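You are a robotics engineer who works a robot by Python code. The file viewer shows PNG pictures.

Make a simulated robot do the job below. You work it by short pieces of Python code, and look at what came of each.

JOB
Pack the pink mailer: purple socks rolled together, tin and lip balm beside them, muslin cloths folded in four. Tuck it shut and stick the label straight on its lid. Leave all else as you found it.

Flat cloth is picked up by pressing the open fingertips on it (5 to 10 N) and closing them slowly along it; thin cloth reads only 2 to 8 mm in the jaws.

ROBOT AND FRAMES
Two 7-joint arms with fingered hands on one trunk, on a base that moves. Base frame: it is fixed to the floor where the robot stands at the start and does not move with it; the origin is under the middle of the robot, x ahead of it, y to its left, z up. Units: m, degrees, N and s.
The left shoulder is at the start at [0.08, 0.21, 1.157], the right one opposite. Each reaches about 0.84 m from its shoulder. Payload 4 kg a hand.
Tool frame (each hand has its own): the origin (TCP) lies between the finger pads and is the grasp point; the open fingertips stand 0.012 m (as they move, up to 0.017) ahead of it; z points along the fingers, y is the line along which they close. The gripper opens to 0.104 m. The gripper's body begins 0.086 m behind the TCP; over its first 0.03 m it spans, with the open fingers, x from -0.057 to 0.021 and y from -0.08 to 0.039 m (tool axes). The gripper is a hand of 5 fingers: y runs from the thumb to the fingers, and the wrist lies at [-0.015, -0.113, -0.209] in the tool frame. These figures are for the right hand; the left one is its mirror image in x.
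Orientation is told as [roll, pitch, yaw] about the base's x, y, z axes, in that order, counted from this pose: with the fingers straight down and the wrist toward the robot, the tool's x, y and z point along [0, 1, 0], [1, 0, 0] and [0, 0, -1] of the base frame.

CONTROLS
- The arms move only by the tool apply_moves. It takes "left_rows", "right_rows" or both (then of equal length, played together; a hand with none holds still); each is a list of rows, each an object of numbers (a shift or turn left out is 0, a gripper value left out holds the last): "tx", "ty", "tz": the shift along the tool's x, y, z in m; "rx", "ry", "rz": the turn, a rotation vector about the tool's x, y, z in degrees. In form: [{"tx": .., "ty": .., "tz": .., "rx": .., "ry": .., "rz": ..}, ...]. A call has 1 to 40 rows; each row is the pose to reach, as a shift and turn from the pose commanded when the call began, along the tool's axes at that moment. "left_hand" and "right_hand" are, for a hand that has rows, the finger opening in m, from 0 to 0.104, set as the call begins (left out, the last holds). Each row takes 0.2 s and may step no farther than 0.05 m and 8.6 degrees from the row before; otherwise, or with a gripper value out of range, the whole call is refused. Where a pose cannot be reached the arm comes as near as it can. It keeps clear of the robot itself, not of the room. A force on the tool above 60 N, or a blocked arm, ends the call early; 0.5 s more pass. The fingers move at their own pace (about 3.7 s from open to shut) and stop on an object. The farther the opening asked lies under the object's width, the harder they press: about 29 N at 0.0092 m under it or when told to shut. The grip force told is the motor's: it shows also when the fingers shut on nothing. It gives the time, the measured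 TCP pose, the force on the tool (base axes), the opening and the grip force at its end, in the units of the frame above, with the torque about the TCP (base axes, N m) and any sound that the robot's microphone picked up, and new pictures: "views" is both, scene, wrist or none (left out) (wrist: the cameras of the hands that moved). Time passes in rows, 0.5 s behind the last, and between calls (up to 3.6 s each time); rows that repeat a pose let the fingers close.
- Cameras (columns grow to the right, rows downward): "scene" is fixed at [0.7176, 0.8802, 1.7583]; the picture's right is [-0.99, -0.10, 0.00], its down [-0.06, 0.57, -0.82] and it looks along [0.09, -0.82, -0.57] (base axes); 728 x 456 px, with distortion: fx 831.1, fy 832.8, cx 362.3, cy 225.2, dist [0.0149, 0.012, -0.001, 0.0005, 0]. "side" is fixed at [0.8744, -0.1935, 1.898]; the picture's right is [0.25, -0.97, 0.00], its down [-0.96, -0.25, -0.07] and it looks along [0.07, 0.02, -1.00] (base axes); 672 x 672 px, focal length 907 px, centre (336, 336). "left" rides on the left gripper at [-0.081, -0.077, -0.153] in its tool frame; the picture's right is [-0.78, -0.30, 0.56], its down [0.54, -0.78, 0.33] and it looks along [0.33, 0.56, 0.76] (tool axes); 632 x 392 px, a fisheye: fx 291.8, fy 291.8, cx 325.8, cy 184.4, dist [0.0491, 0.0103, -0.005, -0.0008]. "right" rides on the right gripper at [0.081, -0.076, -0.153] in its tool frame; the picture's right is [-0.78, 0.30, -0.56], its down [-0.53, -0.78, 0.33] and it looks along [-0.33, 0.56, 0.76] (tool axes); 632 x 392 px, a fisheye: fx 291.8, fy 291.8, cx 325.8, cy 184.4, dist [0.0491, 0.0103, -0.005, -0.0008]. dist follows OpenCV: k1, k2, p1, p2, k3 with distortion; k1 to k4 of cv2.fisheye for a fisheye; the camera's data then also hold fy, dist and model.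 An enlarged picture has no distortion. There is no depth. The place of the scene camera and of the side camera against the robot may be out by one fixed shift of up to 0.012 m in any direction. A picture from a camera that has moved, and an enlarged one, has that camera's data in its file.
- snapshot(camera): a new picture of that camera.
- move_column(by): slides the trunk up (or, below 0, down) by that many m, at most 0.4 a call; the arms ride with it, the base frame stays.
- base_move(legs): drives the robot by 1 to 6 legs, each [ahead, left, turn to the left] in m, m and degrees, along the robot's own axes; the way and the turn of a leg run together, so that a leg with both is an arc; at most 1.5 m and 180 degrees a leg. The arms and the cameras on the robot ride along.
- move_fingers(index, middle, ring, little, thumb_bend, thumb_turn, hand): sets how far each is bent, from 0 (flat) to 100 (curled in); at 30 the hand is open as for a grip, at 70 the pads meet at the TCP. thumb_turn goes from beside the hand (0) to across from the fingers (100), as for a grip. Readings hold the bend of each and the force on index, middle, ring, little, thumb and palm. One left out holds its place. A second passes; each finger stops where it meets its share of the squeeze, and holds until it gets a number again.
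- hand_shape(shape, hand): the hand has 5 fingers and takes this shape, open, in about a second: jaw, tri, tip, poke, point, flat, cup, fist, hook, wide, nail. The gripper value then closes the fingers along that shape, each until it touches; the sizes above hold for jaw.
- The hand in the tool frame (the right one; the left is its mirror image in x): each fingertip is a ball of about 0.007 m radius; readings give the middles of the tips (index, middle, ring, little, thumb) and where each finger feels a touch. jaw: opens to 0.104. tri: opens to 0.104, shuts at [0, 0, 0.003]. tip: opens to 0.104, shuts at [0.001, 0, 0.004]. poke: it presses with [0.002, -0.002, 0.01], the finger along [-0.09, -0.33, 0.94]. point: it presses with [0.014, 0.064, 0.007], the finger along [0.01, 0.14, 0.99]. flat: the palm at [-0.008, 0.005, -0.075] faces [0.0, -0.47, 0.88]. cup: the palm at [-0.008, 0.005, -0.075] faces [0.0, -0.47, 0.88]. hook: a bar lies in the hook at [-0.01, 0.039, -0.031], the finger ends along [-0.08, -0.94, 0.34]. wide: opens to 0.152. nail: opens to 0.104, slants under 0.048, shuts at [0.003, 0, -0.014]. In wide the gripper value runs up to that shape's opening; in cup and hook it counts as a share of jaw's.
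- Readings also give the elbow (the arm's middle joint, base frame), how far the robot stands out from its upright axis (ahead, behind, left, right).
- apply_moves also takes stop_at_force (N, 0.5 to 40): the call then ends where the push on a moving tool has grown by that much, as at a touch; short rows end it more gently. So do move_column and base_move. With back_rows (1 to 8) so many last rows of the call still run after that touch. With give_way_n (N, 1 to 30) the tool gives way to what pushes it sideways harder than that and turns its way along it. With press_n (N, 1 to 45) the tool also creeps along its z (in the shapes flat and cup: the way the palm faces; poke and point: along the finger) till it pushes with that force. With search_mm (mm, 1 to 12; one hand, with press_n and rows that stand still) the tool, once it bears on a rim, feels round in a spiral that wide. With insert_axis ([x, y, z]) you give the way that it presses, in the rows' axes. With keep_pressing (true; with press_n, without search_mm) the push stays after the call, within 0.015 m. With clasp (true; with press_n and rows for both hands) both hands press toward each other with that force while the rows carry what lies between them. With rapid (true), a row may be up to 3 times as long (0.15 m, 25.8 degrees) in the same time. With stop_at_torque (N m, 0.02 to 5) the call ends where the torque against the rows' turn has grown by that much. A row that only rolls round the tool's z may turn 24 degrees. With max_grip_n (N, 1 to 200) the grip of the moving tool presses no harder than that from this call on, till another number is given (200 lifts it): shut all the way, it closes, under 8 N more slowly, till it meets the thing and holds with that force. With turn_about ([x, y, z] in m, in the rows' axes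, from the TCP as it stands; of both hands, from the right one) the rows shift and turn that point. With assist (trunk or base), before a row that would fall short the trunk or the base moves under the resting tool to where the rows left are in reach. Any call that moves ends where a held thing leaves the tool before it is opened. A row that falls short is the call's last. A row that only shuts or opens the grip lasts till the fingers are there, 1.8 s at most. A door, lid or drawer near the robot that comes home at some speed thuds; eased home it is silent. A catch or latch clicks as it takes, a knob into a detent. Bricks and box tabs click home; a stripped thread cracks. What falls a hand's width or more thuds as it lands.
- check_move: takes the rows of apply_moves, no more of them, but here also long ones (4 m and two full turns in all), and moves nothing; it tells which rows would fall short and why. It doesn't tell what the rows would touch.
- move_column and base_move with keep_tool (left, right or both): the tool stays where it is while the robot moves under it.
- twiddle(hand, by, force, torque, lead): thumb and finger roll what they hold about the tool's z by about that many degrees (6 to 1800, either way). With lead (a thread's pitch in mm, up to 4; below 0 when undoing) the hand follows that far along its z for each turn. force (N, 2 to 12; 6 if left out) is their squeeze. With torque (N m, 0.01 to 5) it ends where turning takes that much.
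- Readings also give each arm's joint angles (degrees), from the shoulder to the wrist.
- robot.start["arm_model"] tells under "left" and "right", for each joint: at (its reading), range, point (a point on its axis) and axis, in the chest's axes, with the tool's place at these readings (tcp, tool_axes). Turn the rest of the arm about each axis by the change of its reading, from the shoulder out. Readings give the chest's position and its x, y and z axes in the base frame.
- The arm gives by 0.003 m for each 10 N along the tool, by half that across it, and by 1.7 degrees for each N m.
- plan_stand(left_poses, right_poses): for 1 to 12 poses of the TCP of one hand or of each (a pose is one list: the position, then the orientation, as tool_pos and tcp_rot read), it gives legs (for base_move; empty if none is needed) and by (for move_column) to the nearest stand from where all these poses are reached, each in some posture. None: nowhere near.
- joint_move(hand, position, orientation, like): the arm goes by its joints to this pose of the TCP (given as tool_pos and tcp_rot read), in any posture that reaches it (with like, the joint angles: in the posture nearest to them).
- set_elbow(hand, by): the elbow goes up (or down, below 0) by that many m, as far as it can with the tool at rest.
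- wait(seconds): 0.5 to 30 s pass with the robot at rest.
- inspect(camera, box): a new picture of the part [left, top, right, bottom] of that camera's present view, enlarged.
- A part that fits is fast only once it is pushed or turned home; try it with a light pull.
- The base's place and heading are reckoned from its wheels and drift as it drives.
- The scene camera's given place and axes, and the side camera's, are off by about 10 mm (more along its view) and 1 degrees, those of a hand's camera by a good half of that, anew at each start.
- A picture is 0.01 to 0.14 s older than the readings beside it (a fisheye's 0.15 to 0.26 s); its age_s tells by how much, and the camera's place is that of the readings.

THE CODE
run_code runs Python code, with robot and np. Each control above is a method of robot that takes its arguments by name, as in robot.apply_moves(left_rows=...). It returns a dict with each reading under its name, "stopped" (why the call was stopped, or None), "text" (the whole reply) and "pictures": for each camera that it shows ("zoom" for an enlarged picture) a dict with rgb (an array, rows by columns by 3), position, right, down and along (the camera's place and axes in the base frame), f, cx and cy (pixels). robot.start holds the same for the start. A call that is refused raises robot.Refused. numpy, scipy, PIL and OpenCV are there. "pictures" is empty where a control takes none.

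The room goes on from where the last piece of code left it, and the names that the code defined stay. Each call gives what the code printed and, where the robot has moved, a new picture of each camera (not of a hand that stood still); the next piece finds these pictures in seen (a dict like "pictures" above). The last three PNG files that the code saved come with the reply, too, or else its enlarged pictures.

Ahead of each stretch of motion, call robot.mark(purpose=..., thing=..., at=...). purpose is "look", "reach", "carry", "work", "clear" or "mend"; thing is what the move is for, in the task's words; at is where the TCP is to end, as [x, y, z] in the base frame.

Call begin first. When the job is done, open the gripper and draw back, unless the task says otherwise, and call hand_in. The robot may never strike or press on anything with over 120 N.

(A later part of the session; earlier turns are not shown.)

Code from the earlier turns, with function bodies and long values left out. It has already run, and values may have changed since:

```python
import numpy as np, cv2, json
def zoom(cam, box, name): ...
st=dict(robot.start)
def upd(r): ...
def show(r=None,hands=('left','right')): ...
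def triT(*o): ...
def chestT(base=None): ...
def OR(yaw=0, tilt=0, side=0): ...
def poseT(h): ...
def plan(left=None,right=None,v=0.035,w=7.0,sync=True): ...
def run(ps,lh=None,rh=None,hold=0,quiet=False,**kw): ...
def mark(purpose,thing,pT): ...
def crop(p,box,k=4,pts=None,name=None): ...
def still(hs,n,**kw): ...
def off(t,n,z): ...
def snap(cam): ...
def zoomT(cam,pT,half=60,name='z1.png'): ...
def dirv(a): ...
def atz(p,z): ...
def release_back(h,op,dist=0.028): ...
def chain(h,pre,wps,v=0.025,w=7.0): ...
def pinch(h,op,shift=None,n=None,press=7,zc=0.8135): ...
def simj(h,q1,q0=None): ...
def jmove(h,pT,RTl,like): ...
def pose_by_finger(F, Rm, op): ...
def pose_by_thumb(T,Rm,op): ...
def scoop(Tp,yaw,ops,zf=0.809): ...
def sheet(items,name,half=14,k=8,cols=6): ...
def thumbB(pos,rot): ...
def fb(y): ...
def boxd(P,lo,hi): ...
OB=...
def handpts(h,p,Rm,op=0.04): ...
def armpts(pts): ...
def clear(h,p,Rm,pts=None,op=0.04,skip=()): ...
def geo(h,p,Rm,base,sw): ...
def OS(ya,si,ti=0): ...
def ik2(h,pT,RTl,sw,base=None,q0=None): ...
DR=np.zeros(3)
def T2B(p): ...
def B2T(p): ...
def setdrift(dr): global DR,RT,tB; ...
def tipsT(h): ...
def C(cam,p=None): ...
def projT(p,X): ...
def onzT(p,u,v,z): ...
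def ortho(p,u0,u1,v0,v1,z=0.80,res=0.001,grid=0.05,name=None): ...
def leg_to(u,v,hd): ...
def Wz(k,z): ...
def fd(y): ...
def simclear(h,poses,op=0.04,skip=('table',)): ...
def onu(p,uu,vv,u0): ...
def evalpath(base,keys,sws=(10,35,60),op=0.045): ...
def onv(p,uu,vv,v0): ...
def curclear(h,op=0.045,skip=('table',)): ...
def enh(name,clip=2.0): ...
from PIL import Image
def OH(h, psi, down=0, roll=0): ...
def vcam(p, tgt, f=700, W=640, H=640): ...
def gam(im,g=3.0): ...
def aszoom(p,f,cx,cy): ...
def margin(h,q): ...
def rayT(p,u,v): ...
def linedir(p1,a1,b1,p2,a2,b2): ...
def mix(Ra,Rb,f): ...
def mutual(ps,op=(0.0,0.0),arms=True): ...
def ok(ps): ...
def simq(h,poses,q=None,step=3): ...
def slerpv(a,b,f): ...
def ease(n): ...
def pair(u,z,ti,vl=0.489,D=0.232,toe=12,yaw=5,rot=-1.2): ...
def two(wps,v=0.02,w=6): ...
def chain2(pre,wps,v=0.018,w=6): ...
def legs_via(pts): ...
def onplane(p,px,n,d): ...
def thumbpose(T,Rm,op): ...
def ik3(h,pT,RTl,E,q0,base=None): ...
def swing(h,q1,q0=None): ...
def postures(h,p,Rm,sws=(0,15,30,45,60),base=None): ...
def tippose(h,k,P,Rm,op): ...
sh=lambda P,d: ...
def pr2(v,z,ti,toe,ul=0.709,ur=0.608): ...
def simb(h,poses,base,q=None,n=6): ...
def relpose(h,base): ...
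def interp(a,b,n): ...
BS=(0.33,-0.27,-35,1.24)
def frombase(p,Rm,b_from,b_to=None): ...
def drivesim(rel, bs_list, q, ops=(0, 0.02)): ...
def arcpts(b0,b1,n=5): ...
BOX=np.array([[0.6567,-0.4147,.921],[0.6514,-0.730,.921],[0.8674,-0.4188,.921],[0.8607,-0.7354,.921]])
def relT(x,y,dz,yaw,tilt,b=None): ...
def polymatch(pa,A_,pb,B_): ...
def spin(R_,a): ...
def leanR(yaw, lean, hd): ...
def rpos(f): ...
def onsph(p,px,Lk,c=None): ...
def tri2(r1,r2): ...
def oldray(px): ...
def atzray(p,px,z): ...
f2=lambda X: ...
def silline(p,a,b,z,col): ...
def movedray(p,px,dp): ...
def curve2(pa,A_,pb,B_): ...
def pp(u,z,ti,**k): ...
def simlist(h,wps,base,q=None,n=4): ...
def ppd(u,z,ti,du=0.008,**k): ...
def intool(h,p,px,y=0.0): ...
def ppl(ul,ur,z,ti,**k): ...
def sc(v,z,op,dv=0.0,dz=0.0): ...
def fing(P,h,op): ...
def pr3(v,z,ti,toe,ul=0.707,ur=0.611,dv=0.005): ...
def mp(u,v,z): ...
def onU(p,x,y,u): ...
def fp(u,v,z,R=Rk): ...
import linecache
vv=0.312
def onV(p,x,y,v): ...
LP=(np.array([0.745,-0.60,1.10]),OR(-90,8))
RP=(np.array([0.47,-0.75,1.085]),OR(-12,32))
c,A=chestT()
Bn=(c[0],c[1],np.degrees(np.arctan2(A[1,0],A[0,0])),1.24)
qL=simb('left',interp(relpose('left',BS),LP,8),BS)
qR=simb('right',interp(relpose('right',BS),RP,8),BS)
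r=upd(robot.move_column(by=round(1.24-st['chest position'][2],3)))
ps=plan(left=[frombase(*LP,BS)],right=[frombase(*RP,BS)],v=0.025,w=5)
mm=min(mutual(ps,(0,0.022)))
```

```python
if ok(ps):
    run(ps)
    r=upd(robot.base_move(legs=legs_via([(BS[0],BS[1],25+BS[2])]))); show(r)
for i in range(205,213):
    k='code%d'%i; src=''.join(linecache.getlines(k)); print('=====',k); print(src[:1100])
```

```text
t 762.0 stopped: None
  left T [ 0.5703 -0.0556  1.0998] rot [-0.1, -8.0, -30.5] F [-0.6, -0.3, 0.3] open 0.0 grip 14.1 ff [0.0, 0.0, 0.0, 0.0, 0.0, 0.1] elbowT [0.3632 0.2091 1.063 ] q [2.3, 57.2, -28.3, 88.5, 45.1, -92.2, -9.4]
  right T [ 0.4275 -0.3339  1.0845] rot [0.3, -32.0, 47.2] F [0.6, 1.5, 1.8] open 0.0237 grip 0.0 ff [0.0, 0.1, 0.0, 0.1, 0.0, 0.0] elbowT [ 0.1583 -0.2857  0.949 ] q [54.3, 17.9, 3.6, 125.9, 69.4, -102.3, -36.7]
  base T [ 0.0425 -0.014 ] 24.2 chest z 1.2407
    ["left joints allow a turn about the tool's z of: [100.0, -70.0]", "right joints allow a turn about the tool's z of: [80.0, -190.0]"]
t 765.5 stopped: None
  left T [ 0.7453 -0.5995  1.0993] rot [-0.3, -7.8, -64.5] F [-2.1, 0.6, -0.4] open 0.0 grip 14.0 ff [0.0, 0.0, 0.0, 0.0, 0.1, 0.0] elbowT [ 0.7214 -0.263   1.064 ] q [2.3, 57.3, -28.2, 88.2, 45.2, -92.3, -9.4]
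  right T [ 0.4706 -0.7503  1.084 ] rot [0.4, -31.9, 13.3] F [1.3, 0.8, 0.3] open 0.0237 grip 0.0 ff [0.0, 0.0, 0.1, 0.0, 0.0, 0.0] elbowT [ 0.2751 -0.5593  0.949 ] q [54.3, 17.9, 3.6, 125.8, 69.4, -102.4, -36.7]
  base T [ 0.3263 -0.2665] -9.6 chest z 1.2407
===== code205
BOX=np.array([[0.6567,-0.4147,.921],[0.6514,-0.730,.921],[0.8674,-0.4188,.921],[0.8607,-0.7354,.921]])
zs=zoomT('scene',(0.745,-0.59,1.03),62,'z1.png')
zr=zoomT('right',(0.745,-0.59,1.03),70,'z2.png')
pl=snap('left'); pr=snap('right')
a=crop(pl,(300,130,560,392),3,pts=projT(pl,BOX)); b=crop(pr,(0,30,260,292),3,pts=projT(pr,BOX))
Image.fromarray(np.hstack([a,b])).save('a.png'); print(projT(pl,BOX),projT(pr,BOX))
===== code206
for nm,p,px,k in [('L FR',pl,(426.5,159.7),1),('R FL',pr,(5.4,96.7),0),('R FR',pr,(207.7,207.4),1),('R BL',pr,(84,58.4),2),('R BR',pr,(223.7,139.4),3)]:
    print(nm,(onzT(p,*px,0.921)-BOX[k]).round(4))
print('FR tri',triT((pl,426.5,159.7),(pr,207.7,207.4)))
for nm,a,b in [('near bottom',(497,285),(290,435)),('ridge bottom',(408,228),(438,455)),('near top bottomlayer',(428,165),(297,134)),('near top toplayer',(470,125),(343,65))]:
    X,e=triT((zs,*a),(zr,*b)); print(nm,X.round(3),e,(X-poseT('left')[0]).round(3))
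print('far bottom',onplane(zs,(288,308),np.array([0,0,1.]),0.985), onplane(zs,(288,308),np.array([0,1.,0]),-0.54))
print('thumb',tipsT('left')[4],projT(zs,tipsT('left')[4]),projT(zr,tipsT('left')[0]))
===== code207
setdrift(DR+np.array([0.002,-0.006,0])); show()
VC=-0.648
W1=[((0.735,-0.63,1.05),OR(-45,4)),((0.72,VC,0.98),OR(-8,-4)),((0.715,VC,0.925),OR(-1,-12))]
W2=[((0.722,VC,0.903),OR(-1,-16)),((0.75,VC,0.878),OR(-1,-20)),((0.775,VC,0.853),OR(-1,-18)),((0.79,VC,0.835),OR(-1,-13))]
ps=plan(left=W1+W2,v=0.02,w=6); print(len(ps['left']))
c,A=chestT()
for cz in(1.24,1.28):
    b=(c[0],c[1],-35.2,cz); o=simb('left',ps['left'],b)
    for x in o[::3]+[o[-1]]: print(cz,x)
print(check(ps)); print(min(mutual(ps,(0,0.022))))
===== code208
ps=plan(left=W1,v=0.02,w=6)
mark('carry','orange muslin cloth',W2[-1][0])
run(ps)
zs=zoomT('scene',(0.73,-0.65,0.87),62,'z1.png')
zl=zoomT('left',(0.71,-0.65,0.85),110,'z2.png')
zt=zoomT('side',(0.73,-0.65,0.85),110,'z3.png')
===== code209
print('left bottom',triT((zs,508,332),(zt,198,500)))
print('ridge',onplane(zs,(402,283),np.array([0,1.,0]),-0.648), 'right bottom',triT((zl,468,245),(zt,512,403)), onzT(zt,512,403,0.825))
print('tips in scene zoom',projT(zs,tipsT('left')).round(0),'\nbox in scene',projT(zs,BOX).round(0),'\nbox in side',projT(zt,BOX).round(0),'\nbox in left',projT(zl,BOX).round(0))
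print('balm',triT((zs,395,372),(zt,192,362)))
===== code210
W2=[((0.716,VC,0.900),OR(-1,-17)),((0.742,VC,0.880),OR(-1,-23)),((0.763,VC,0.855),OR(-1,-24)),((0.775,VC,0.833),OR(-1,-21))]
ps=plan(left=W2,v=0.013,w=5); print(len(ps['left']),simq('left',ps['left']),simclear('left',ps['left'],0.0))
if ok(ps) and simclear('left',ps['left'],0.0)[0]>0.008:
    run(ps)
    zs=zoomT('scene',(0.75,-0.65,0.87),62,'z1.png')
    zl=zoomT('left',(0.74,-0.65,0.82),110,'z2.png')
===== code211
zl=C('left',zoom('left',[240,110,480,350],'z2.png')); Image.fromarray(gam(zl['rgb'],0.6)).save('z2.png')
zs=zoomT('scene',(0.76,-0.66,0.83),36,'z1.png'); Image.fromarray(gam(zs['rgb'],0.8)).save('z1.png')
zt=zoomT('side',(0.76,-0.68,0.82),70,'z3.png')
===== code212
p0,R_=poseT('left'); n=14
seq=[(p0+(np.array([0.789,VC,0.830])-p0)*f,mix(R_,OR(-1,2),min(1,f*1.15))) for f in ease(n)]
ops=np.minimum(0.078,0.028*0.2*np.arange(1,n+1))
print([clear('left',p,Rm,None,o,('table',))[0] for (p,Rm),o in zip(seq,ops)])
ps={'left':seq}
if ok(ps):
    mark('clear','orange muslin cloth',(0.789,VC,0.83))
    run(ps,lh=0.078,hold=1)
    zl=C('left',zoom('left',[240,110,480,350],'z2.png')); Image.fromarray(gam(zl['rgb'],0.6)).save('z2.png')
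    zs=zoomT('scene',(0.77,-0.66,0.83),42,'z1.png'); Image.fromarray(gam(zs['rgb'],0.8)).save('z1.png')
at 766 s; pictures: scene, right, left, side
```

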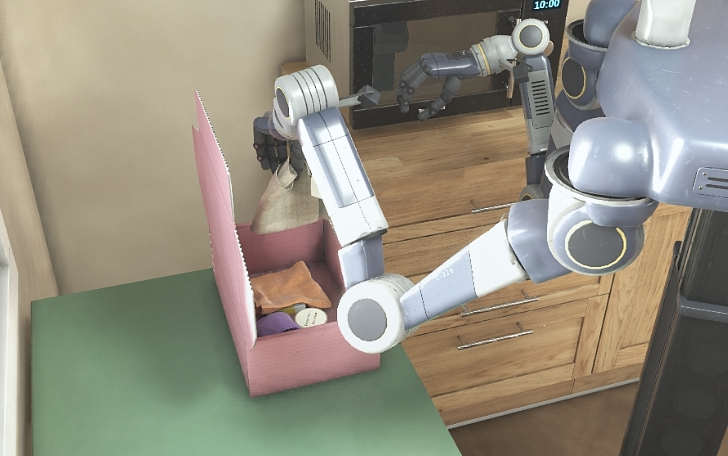

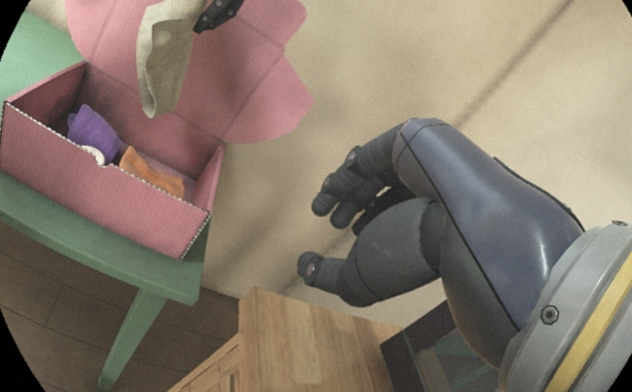

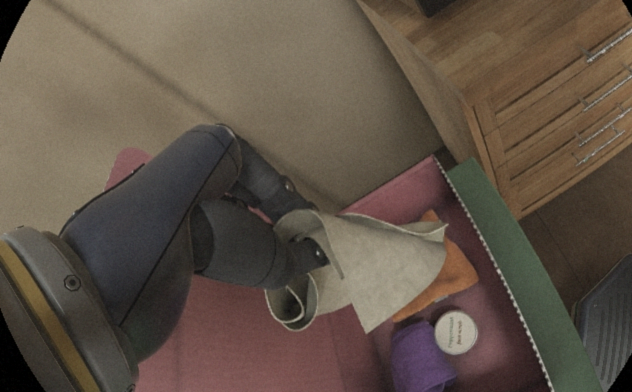

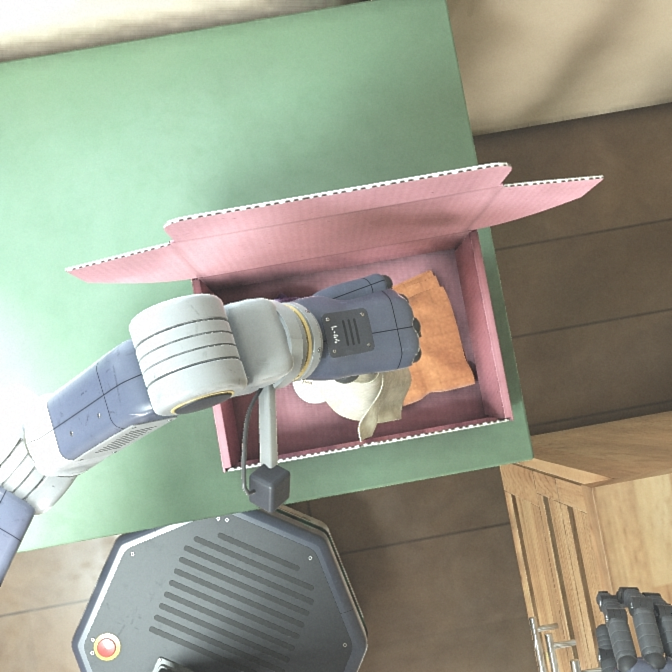

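```python
pl=snap('left'); pr=snap('right')
a=crop(pl,(300,130,560,392),3,pts=projT(pl,BOX)); b=crop(pr,(0,30,260,292),3,pts=projT(pr,BOX))
Image.fromarray(np.hstack([a,b])).save('a.png'); print(projT(pl,BOX),projT(pr,BOX))
zs=zoomT('scene',(0.745,-0.59,1.03),62,'z1.png')
zr=zoomT('right',(0.745,-0.59,1.03),70,'z2.png')
```

```text
[[562.7063 408.181 ]
 [434.3135 156.2674]
 [364.6649 462.3752]
 [310.6918 231.283 ]] [[  1.4513  96.5645]
 [206.7176 207.9653]
 [ 81.0274  56.7461]
 [223.0013 139.4376]]
at 766 s; pictures: a.png, z1.png, z2.png
```

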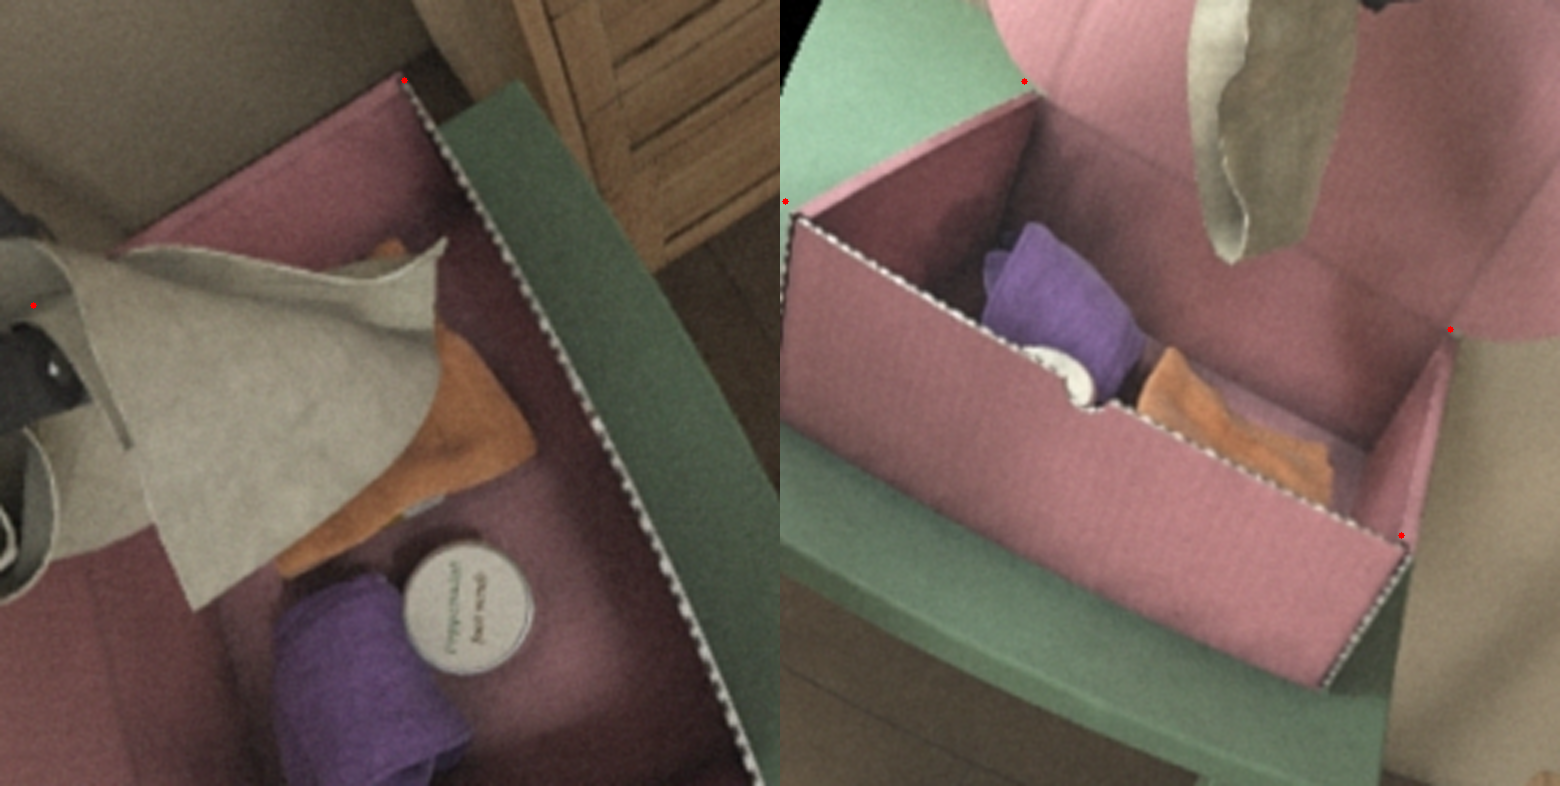

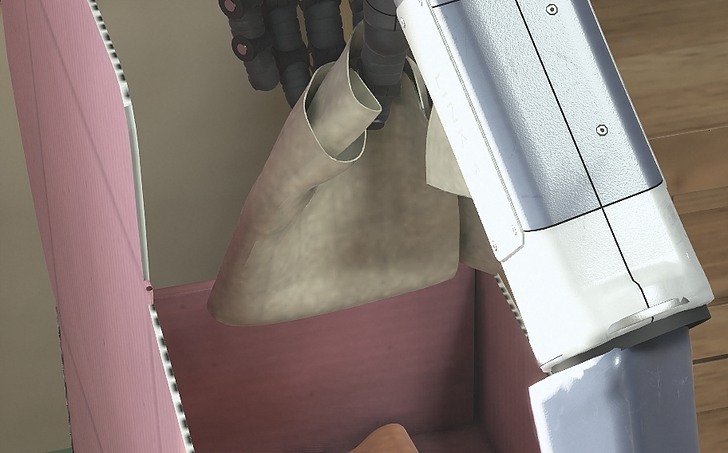

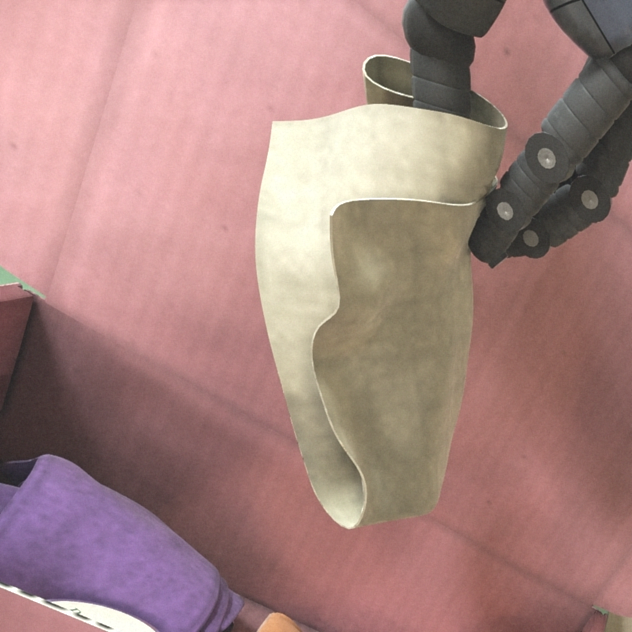

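```python
for nm,p,px,k in [('L FR',pl,(433.5,154.1),1),('R FL',pr,(4.2,101.1),0),('R FR',pr,(209.4,212.4),1),('R BL',pr,(85.2,60.1),2),('R BR',pr,(224.8,141.8),3)]:
    print(nm,(onzT(p,*px,0.921)-BOX[k]).round(4))
print('FR tri',triT((pl,433.5,154.1),(pr,209.4,212.4)))
T0=poseT('left')[0]
for nm,a,b in [('L3 corner',(pl,300+195/3,130+610/3),(zr,272,122)),('L4 corner',(pl,300+445/3,130+238/3),(zr,332,215)),('L3 corner sc',(zs,427,183),(zr,272,122)),('fold top',(zs,345,160),(pl,295,330))]:
    X,e=triT(a,b); print(nm,X.round(3),e,(X-T0).round(3))
print('bottom near',[onU(zr,350,528,u).round(3) for u in (0.66,0.68,0.70)], 'ridge',[onU(zr,437,510,u).round(3) for u in (0.72,0.745)])
print('fold bottom',[onV(zs,215,318,v).round(3) for v in (-0.56,-0.58,-0.6)])
print('bottom right',[onV(zs,458,272,v).round(3) for v in (-0.58,-0.6,-0.62)])
```

```text
L FR [-0.0007 -0.0037  0.    ]
R FL [-0.0048 -0.0091  0.    ]
R FR [-0.0062 -0.0048  0.    ]
R BL [-0.0034 -0.0118  0.    ]
R BR [-0.0052 -0.0046  0.    ]
FR tri (array([ 0.6505, -0.7365,  0.9167]), [0.0002, 0.0002])
L3 corner [ 0.737 -0.531  1.088] [0.0001, 0.0001] [-0.008  0.069 -0.012]
L4 corner [ 0.665 -0.572  1.09 ] [0.0002, 0.0002] [-0.08   0.028 -0.009]
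L3 corner sc [ 0.733 -0.531  1.088] [0.0012, 0.0012] [-0.013  0.068 -0.012]
fold top [ 0.768 -0.54   1.103] [0.0046, 0.0046] [0.022 0.059 0.004]
bottom near [array([ 0.66 , -0.613,  0.997]), array([ 0.68 , -0.611,  0.986]), array([ 0.7  , -0.609,  0.975])] ridge [array([ 0.72 , -0.632,  0.993]), array([ 0.745, -0.632,  0.981])]
fold bottom [array([ 0.82 , -0.56 ,  1.018]), array([ 0.816, -0.58 ,  1.004]), array([ 0.813, -0.6  ,  0.99 ])]
bottom right [array([ 0.705, -0.58 ,  1.004]), array([ 0.7 , -0.6 ,  0.99]), array([ 0.694, -0.62 ,  0.976])]
at 766 s; pictures: none, as the robot has not moved
```

```python
setdrift(DR+np.array([-0.002,-0.006,0])); show()
VC=-0.620
W1=[((0.735,-0.605,1.06),OR(-45,4)),((0.712,VC,0.99),OR(-8,-4)),((0.705,VC,0.937),OR(-1,-12))]
ps=plan(left=W1,v=0.02,w=6); print(len(ps['left']),simq('left',ps['left']),simclear('left',ps['left'],0.0),min(mutual(ps,(0,0.022))))
mark('carry','beige muslin cloth',(0.768,VC,0.848))
if ok(ps) and simclear('left',ps['left'],0.0)[0]>0.015:
    run(ps)
    zs=zoomT('scene',(0.73,-0.62,0.87),62,'z1.png')
    zl=zoomT('left',(0.70,-0.62,0.87),120,'z2.png')
    zt=zoomT('side',(0.73,-0.62,0.85),120,'z3.png')
```

```text
t 765.5 stopped: None
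  left T [ 0.7473 -0.5935  1.0993] rot [-0.3, -7.8, -64.5] F [-2.1, 0.6, -0.4] open 0.0 grip 14.0 ff [0.0, 0.0, 0.0, 0.0, 0.1, 0.0] elbowT [ 0.7235 -0.257   1.064 ] q [2.3, 57.3, -28.2, 88.2, 45.2, -92.3, -9.4]
  right T [ 0.4726 -0.7443  1.084 ] rot [0.4, -31.9, 13.3] F [1.3, 0.8, 0.3] open 0.0237 grip 0.0 ff [0.0, 0.0, 0.1, 0.0, 0.0, 0.0] elbowT [ 0.2771 -0.5533  0.949 ] q [54.3, 17.9, 3.6, 125.8, 69.4, -102.4, -36.7]
  base T [ 0.3284 -0.2605] -9.6 chest z 1.2407
18 [[2, 57, -29, 88, 43, -92, -7], [-2, 55, -32, 92, 27, -93, 12], [-7, 54, -35, 92, 13, -98, 30], [-13, 54, -37, 86, 3, -103, 47], [-20, 55, -36, 77, -3, -108, 63], [-25, 54, -32, 67, -3, -109, 75], [-25, 53, -30, 63, -1, -107, 79]] (0.032, 'wallF', 4) (0.124, 14, 5)
t 770.9 stopped: None
  left T [ 0.7057 -0.6181  0.937 ] rot [0.0, 11.7, 24.1] F [-0.3, 0.4, 0.8] open 0.0 grip 14.1 ff [0.0, 0.0, 0.1, 0.1, 0.1, 0.0] elbowT [ 0.6361 -0.3254  1.042 ] q [-25.0, 52.1, -29.6, 64.6, -2.0, -107.5, 78.3]
  base T [ 0.3284 -0.2605] -9.6 chest z 1.24
    ["left joints allow a turn about the tool's z of: [160.0, -60.0]"]
at 773 s; pictures: scene, left, side, z1.png, z2.png, z3.png
```

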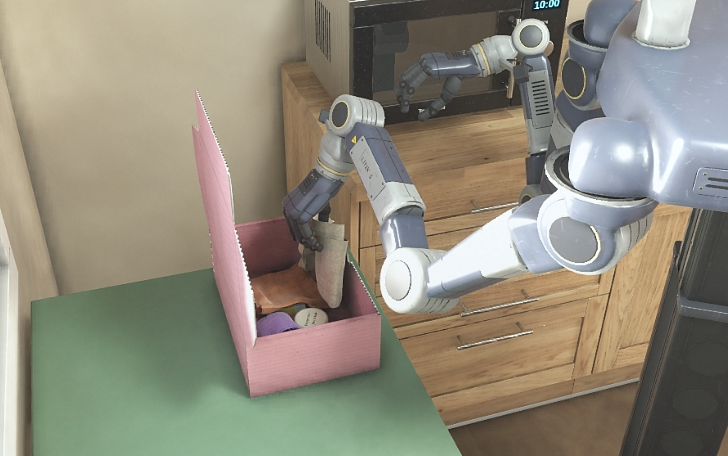

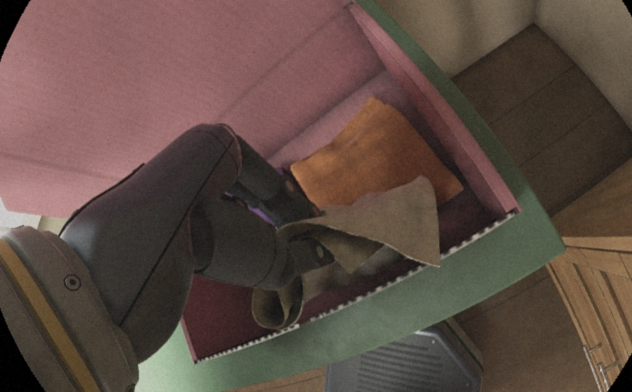

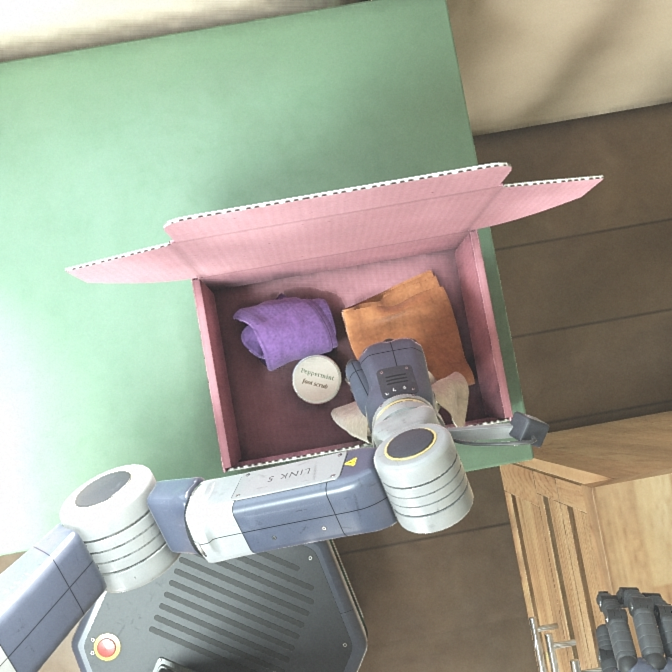

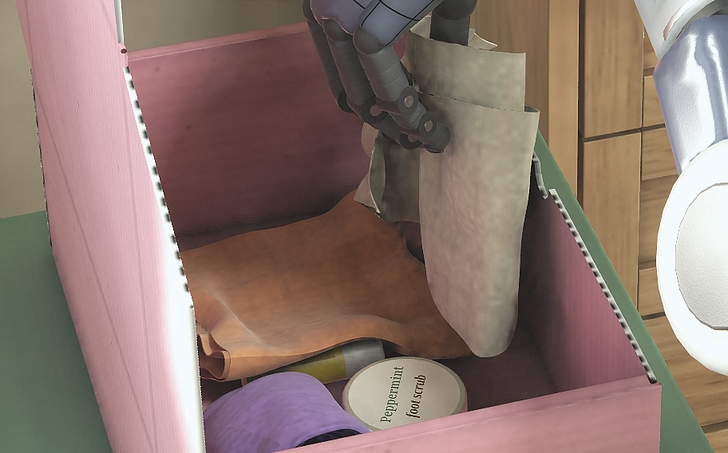

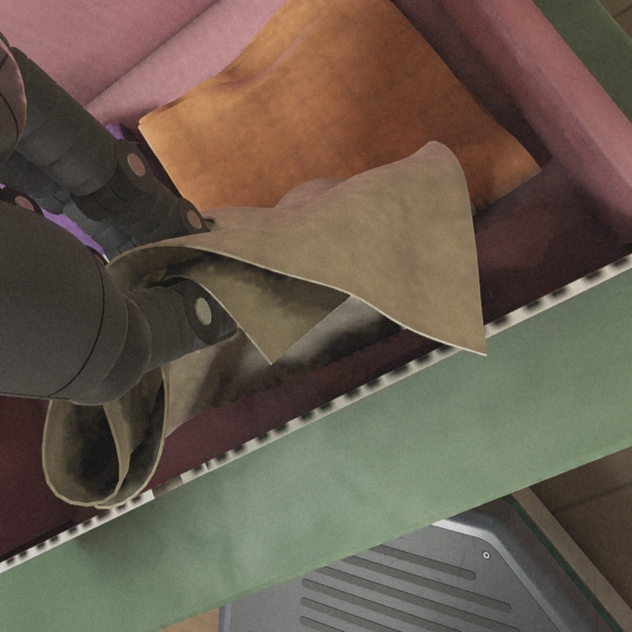

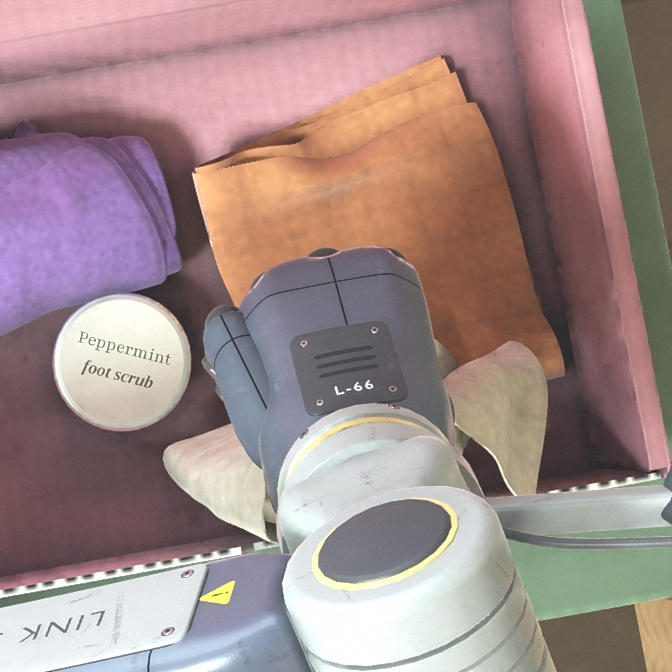

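```python
print('left bottom',triT((zs,487,356),(zt,166,458)))
print('ridge',onV(zs,390,220,-0.64),onV(zs,390,220,-0.66))
print('right bulge',triT((zl,436,143),(zt,515,343)))
print('tips side',projT(zt,tipsT('left')).round(0),'\nscene',projT(zs,tipsT('left')).round(0))
print(projT(zt,BOX).round(0),projT(zs,BOX).round(0),projT(zl,BOX).round(0))
W2=[((0.709,VC,0.910),OR(-1,-17)),((0.734,VC,0.888),OR(-1,-23)),((0.756,VC,0.865),OR(-1,-24)),((0.769,VC,0.845),OR(-1,-21))]
ps=plan(left=W2,v=0.013,w=5); print(len(ps['left']),simq('left',ps['left']),simclear('left',ps['left'],0.0),ok(ps))
```

```text
left bottom (array([ 0.6941, -0.5407,  0.845 ]), [0.0003, 0.0003])
ridge [ 0.7117 -0.64    0.857 ] [ 0.7063 -0.66    0.841 ]
right bulge (array([ 0.7145, -0.6901,  0.8694]), [0.0018, 0.0018])
tips side [[373. 384.]
 [331. 396.]
 [291. 402.]
 [248. 399.]
 [366. 424.]] 
scene [[403. 113.]
 [416. 133.]
 [425. 142.]
 [426. 143.]
 [436. 109.]]
[[-139.  621.]
 [ 671.  476.]
 [-227.   81.]
 [ 575.  -55.]] [[659. 383.]
 [451.  -7.]
 [171. 485.]
 [ 38.  62.]] [[-131.  643.]
 [ 703.  235.]
 [-215.  185.]
 [ 287. -290.]]
10 [[-25, 52, -29, 63, -1, -106, 78], [-23, 52, -25, 56, 4, -100, 75], [-21, 54, -24, 47, 6, -94, 71], [-21, 53, -25, 43, 4, -88, 71], [-21, 53, -25, 43, 4, -88, 71]] (0.025, 'lid', 7) True
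at 773 s; pictures: scene, side
```

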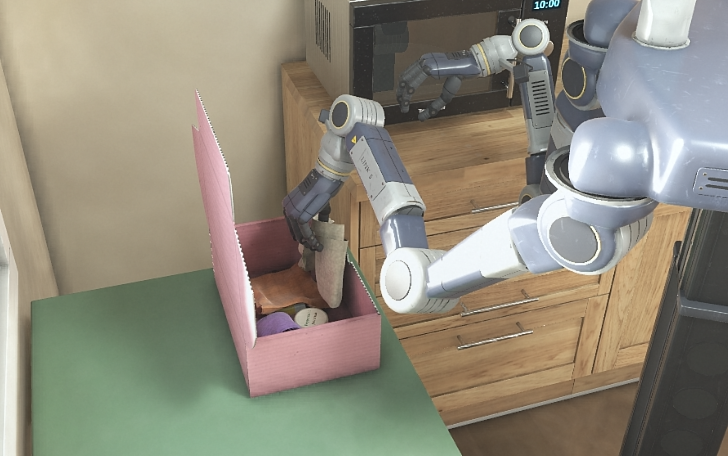

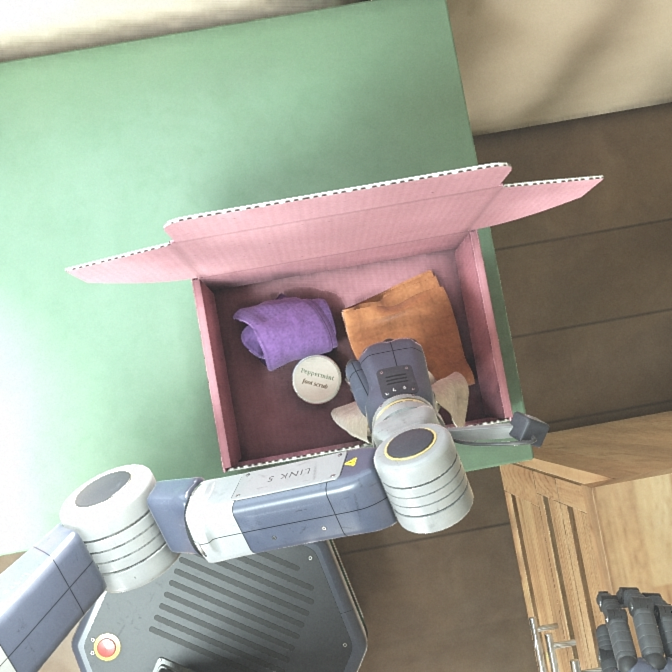

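```python
VC=-0.627
W2=[((0.707,VC,0.899),OR(-1,-17)),((0.733,VC,0.881),OR(-1,-23)),((0.755,VC,0.860),OR(-1,-24)),((0.768,VC,0.843),OR(-1,-21))]
ps=plan(left=W2,v=0.013,w=5); print(len(ps['left']),simq('left',ps['left']),simclear('left',ps['left'],0.0))
if ok(ps) and simclear('left',ps['left'],0.0)[0]>0.008:
    run(ps)
    zs=zoomT('scene',(0.75,-0.62,0.85),50,'z1.png')
    zl=C('left',zoom('left',[240,110,500,370],'z2.png')); Image.fromarray(gam(zl['rgb'],0.6)).save('z2.png')
    zt=zoomT('side',(0.75,-0.62,0.83),110,'z3.png')
```

```text
11 [[-25, 52, -29, 63, -1, -106, 78], [-25, 52, -27, 56, 2, -100, 77], [-22, 54, -24, 47, 6, -94, 72], [-22, 55, -24, 40, 5, -88, 71], [-22, 55, -25, 40, 5, -86, 71]] (0.026, 'lid', 7)
t 775.3 stopped: None
  left T [ 0.7679 -0.6268  0.8431] rot [0.0, 21.1, 24.4] F [-2.3, 0.3, 1.0] open 0.0 grip 13.8 ff [0.1, 0.1, 0.0, 0.0, 0.0, 0.1] elbowT [ 0.649  -0.3237  1.049 ] q [-21.5, 53.9, -23.9, 41.1, 4.1, -87.2, 71.0]
  base T [ 0.3284 -0.2605] -9.6 chest z 1.24
    ["left joints allow a turn about the tool's z of: [110.0, -20.0]"]
at 776 s; pictures: scene, left, side, z1.png, z2.png, z3.png
```

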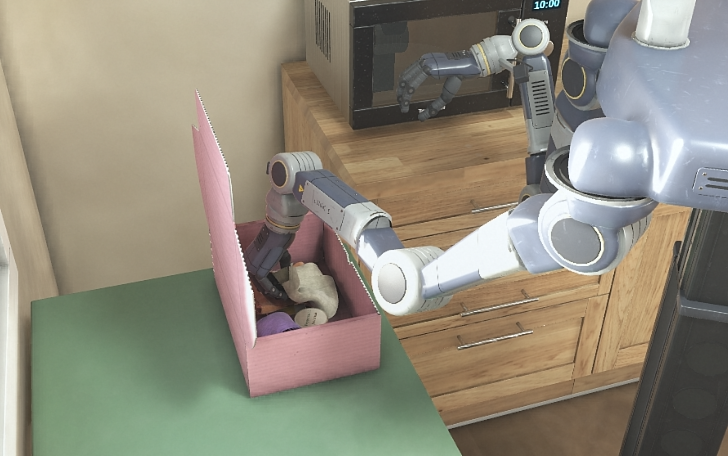

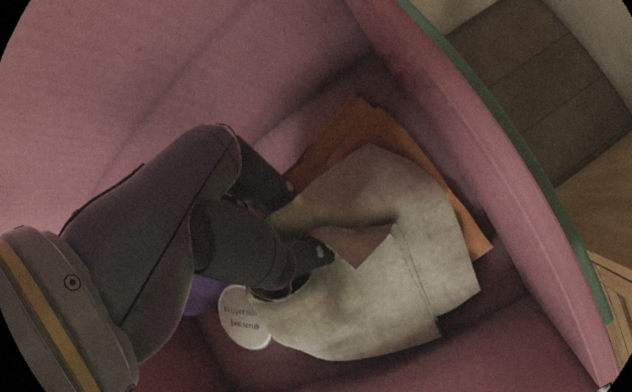

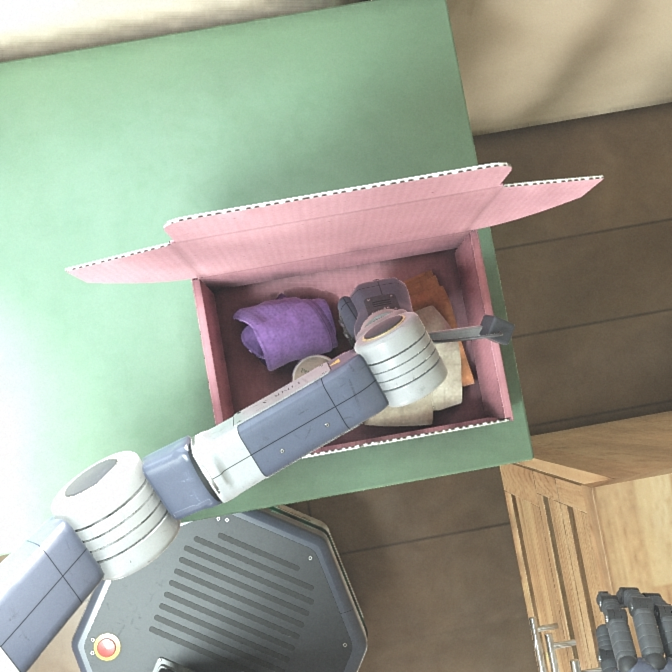

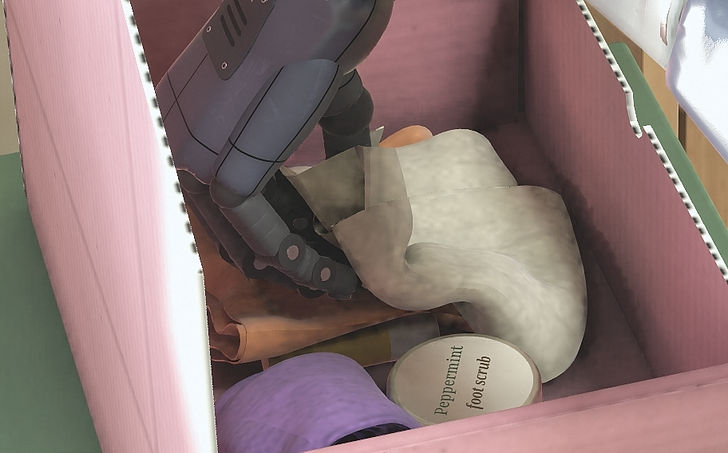

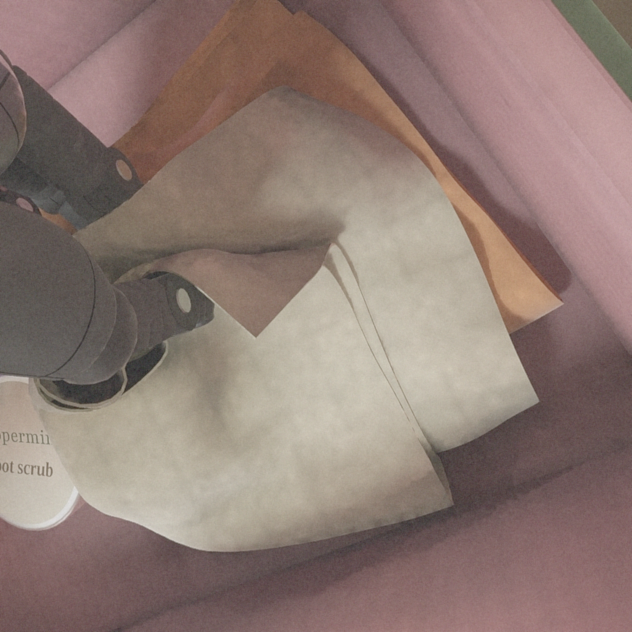

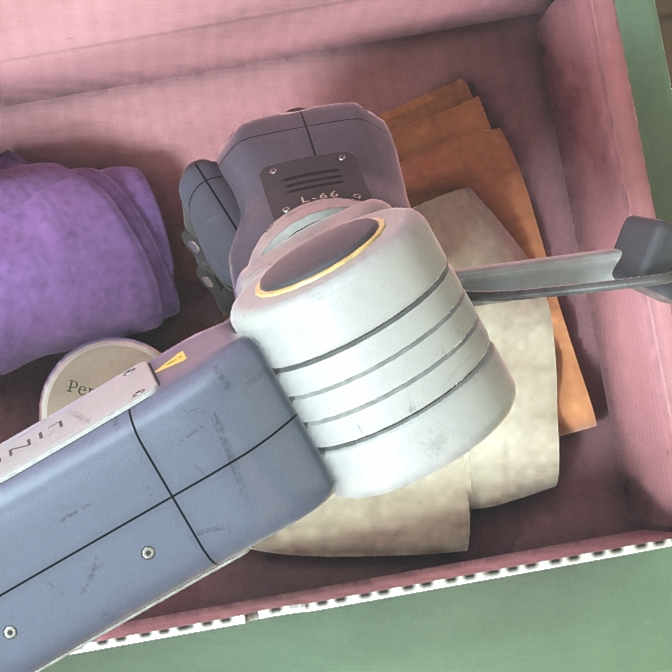

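```python
p0,R_=poseT('left'); n=14
seq=[(p0+(np.array([0.786,VC,0.842])-p0)*f,mix(R_,OR(-1,2),min(1,f*1.15))) for f in ease(n)]
ops=np.minimum(0.078,0.028*0.2*np.arange(1,n+1))
print([clear('left',p,Rm,None,o,('table',))[0] for (p,Rm),o in zip(seq,ops)])
ps={'left':seq}
if ok(ps):
    mark('clear','beige muslin cloth',(0.786,VC,0.842))
    run(ps,lh=0.078,hold=1)
    zl=C('left',zoom('left',[240,110,500,370],'z2.png')); Image.fromarray(gam(zl['rgb'],0.6)).save('z2.png')
    zs=zoomT('scene',(0.76,-0.63,0.84),46,'z1.png'); Image.fromarray(gam(zs['rgb'],0.8)).save('z1.png')
    zt=zoomT('side',(0.75,-0.62,0.83),110,'z3.png')
```

```text
[0.027, 0.028, 0.03, 0.031, 0.033, 0.034, 0.032, 0.031, 0.029, 0.028, 0.026, 0.024, 0.021, 0.019]
t 778.6 stopped: None
  left T [ 0.7854 -0.6273  0.8418] rot [-0.1, -1.8, 24.1] F [-1.6, 0.0, -0.4] open 0.0757 grip 0.2 ff [0.0, 0.0, 0.1, 0.0, 0.0, 0.0] elbowT [ 0.6348 -0.3093  1.027 ] q [-23.3, 48.0, -34.2, 48.1, -13.8, -85.1, 83.3]
  base T [ 0.3284 -0.2605] -9.6 chest z 1.24
    ["left joints allow a turn about the tool's z of: [140.0, -30.0]"]
at 779 s; pictures: scene, left, side, z2.png, z1.png, z3.png
```

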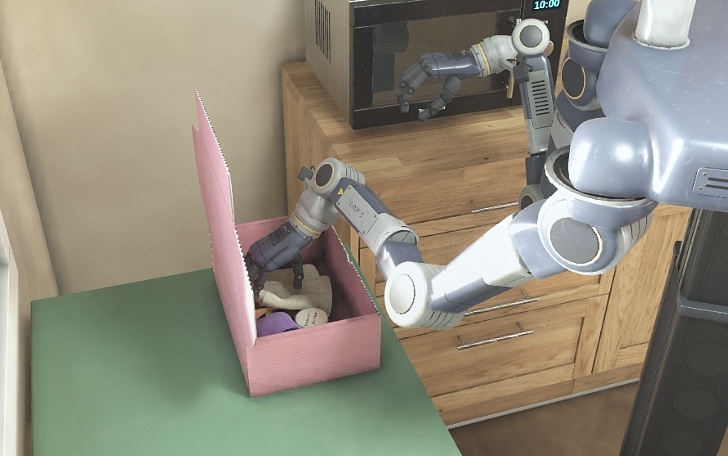

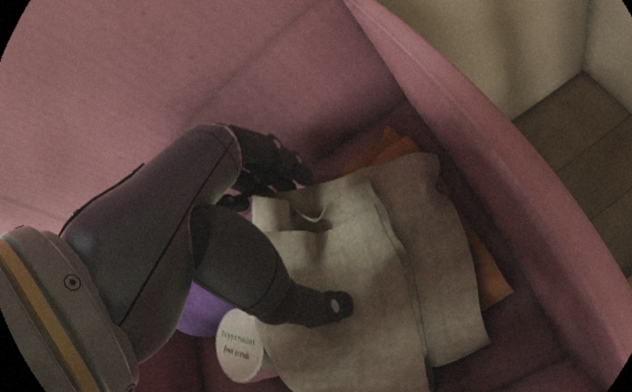

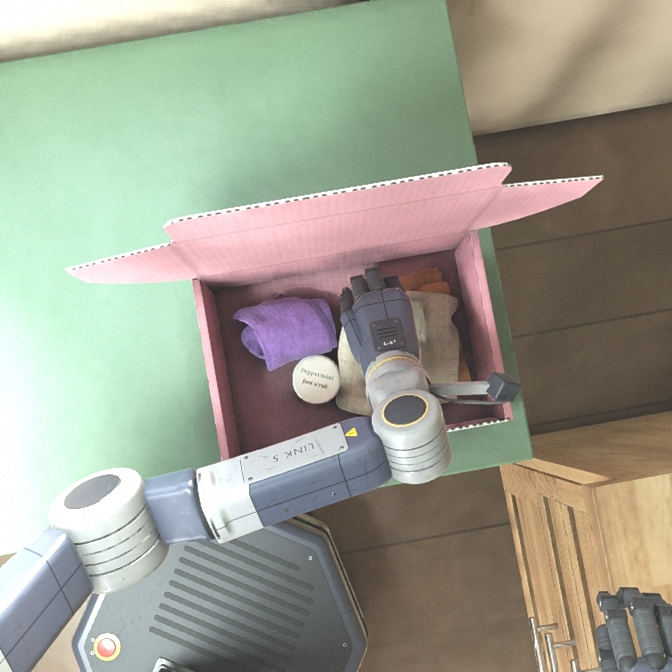

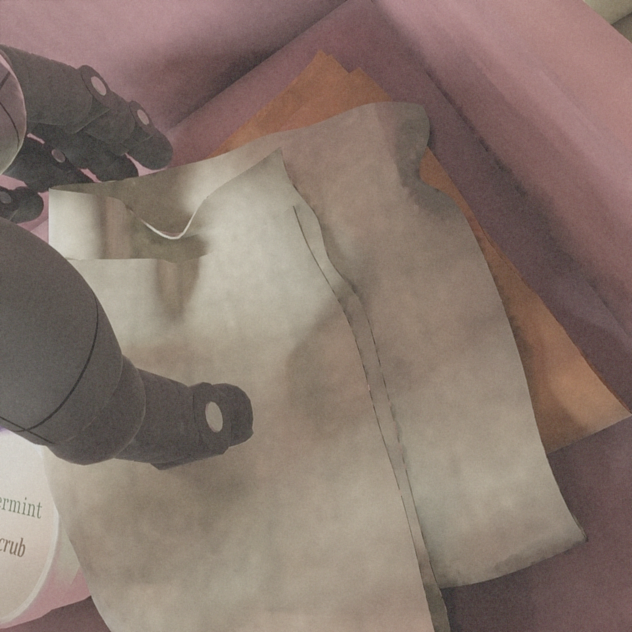

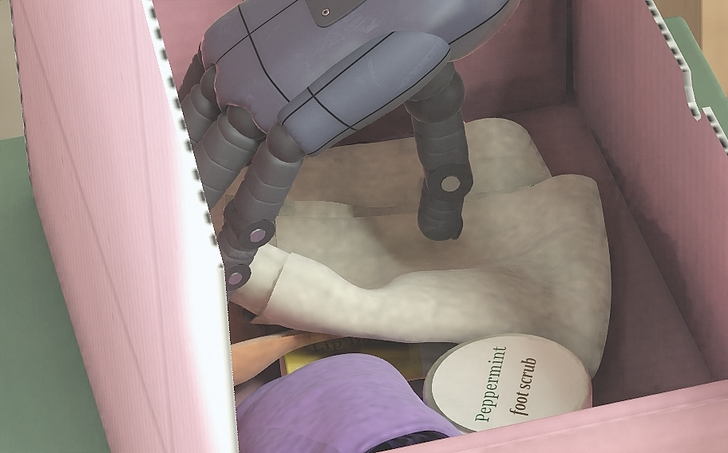

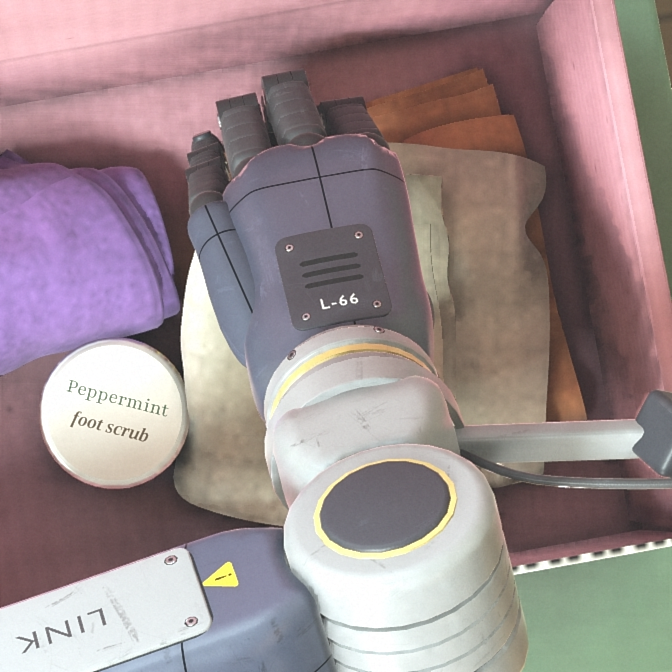

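```python
print('L2 corner',triT((zl,281,149),(zt,441,176)))
print('L3 corner',triT((zl,427,110),(zt,546,166)))
print('L1 fold hem',triT((zl,50,258),(zs,291,253)))
curve2(zl,[(320,225),(352,285),(375,345),(392,420),(410,480)],zt,[(441,176),(446,230),(449,270),(454,310),(455,350),(455,400),(456,450)])
curve2(zl,[(470,225),(505,310),(535,430),(560,500)],zt,[(530,230),(543,270),(547,320),(547,400),(546,470)])
for nm,p in (('side',zt),('scene',zs),('left',zl)): print(nm,projT(p,tipsT('left')).round(0).tolist())
print(tipsT('left').round(4))
print('thumb shadow scene',[onV(zs,440,255,v).round(3) for v in (-0.627,)])
print([onzT(zt,*px,0.83).round(3) for px in [(180,330),(180,490),(440,180),(455,400),(547,170),(546,470)]])
```

```text
L2 corner (array([ 0.8043, -0.6732,  0.8322]), [0.0017, 0.0017])
L3 corner (array([ 0.8022, -0.7183,  0.8052]), [0.0015, 0.0015])
L1 fold hem (array([ 0.7974, -0.5963,  0.8651]), [0.0019, 0.0019])
(320, 225) [[0.782, -0.671, 0.817]]
(352, 285) [[0.761, -0.67, 0.81]]
(375, 345) [[0.742, -0.667, 0.81]]
(392, 420) [[0.721, -0.663, 0.814]]
(410, 480) [[0.706, -0.66, 0.815]]
(470, 225) [[0.767, -0.709, 0.788]]
(505, 310) [[0.736, -0.704, 0.801]]
(535, 430) [[0.706, -0.695, 0.823]]
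(560, 500) [[0.692, -0.692, 0.826]]
side [[334.0, 122.0], [290.0, 129.0], [248.0, 131.0], [212.0, 135.0], [360.0, 362.0]]
scene [[172.0, 263.0], [181.0, 292.0], [186.0, 313.0], [193.0, 307.0], [430.0, 229.0]]
left [[159.0, 152.0], [125.0, 175.0], [86.0, 192.0], [34.0, 201.0], [227.0, 409.0]]
[[ 0.8312 -0.6345  0.8391]
 [ 0.8318 -0.6175  0.8392]
 [ 0.8334 -0.6009  0.8431]
 [ 0.833  -0.5866  0.857 ]
 [ 0.7383 -0.6262  0.8372]]
thumb shadow scene [array([ 0.735, -0.627,  0.823])]
[array([ 0.764, -0.561,  0.83 ]), array([ 0.703, -0.549,  0.83 ]), array([ 0.802, -0.671,  0.83 ]), array([ 0.717, -0.66 ,  0.83 ]), array([ 0.798, -0.713,  0.83 ]), array([ 0.684, -0.689,  0.83 ])]
at 779 s; pictures: none, as the robot has not moved
```

```python
Rb=OR(-1,7); ob=0.076
ps=plan(left=[thumbpose((0.738,-0.620,0.833),OR(-1,5),ob),thumbpose((0.737,-0.621,0.821),Rb,ob)],v=0.005,w=3)
ps={'left':chain('left',ps['left'],[thumbpose((0.734,-0.654,0.820),Rb,ob)],v=0.006)}
print(len(ps['left']),simq('left',ps['left']),simclear('left',ps['left'],ob))
if ok(ps) and simclear('left',ps['left'],ob)[0]>0.008:
    mark('work','beige muslin cloth',ps['left'][-1][0])
    run(ps)
    zl=C('left',zoom('left',[230,110,490,370],'z2.png')); Image.fromarray(gam(zl['rgb'],0.6)).save('z2.png')
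    zs=zoomT('scene',(0.76,-0.63,0.84),46,'z1.png'); Image.fromarray(gam(zs['rgb'],0.8)).save('z1.png')
    zt=zoomT('side',(0.75,-0.62,0.83),110,'z3.png')
    print(tipsT('left').round(4))
```

```text
12 [[-24, 48, -35, 48, -15, -85, 84], [-24, 46, -37, 48, -18, -84, 87], [-26, 48, -37, 44, -18, -83, 89], [-29, 51, -36, 37, -17, -81, 90], [-30, 53, -36, 34, -16, -80, 91]] (0.01, 'wallF', 42)
t 781.4 stopped: None
  left T [ 0.7794 -0.6551  0.829 ] rot [-0.1, -6.9, 24.1] F [-0.8, 0.5, -0.6] open 0.0757 grip 0.0 ff [0.1, 0.0, 0.1, 0.1, 0.0, 0.0] elbowT [ 0.6216 -0.3351  1.044 ] q [-29.9, 52.2, -35.4, 35.6, -16.9, -80.2, 90.3]
  base T [ 0.3284 -0.2605] -9.6 chest z 1.24
    ["left joints allow a turn about the tool's z of: [140.0, -20.0]"]
[[ 0.8252 -0.6623  0.8303]
 [ 0.8258 -0.6453  0.8305]
 [ 0.8271 -0.6287  0.8346]
 [ 0.8255 -0.6143  0.8483]
 [ 0.7329 -0.654   0.8203]]
at 781 s; pictures: scene, left, side, z2.png, z1.png, z3.png
```

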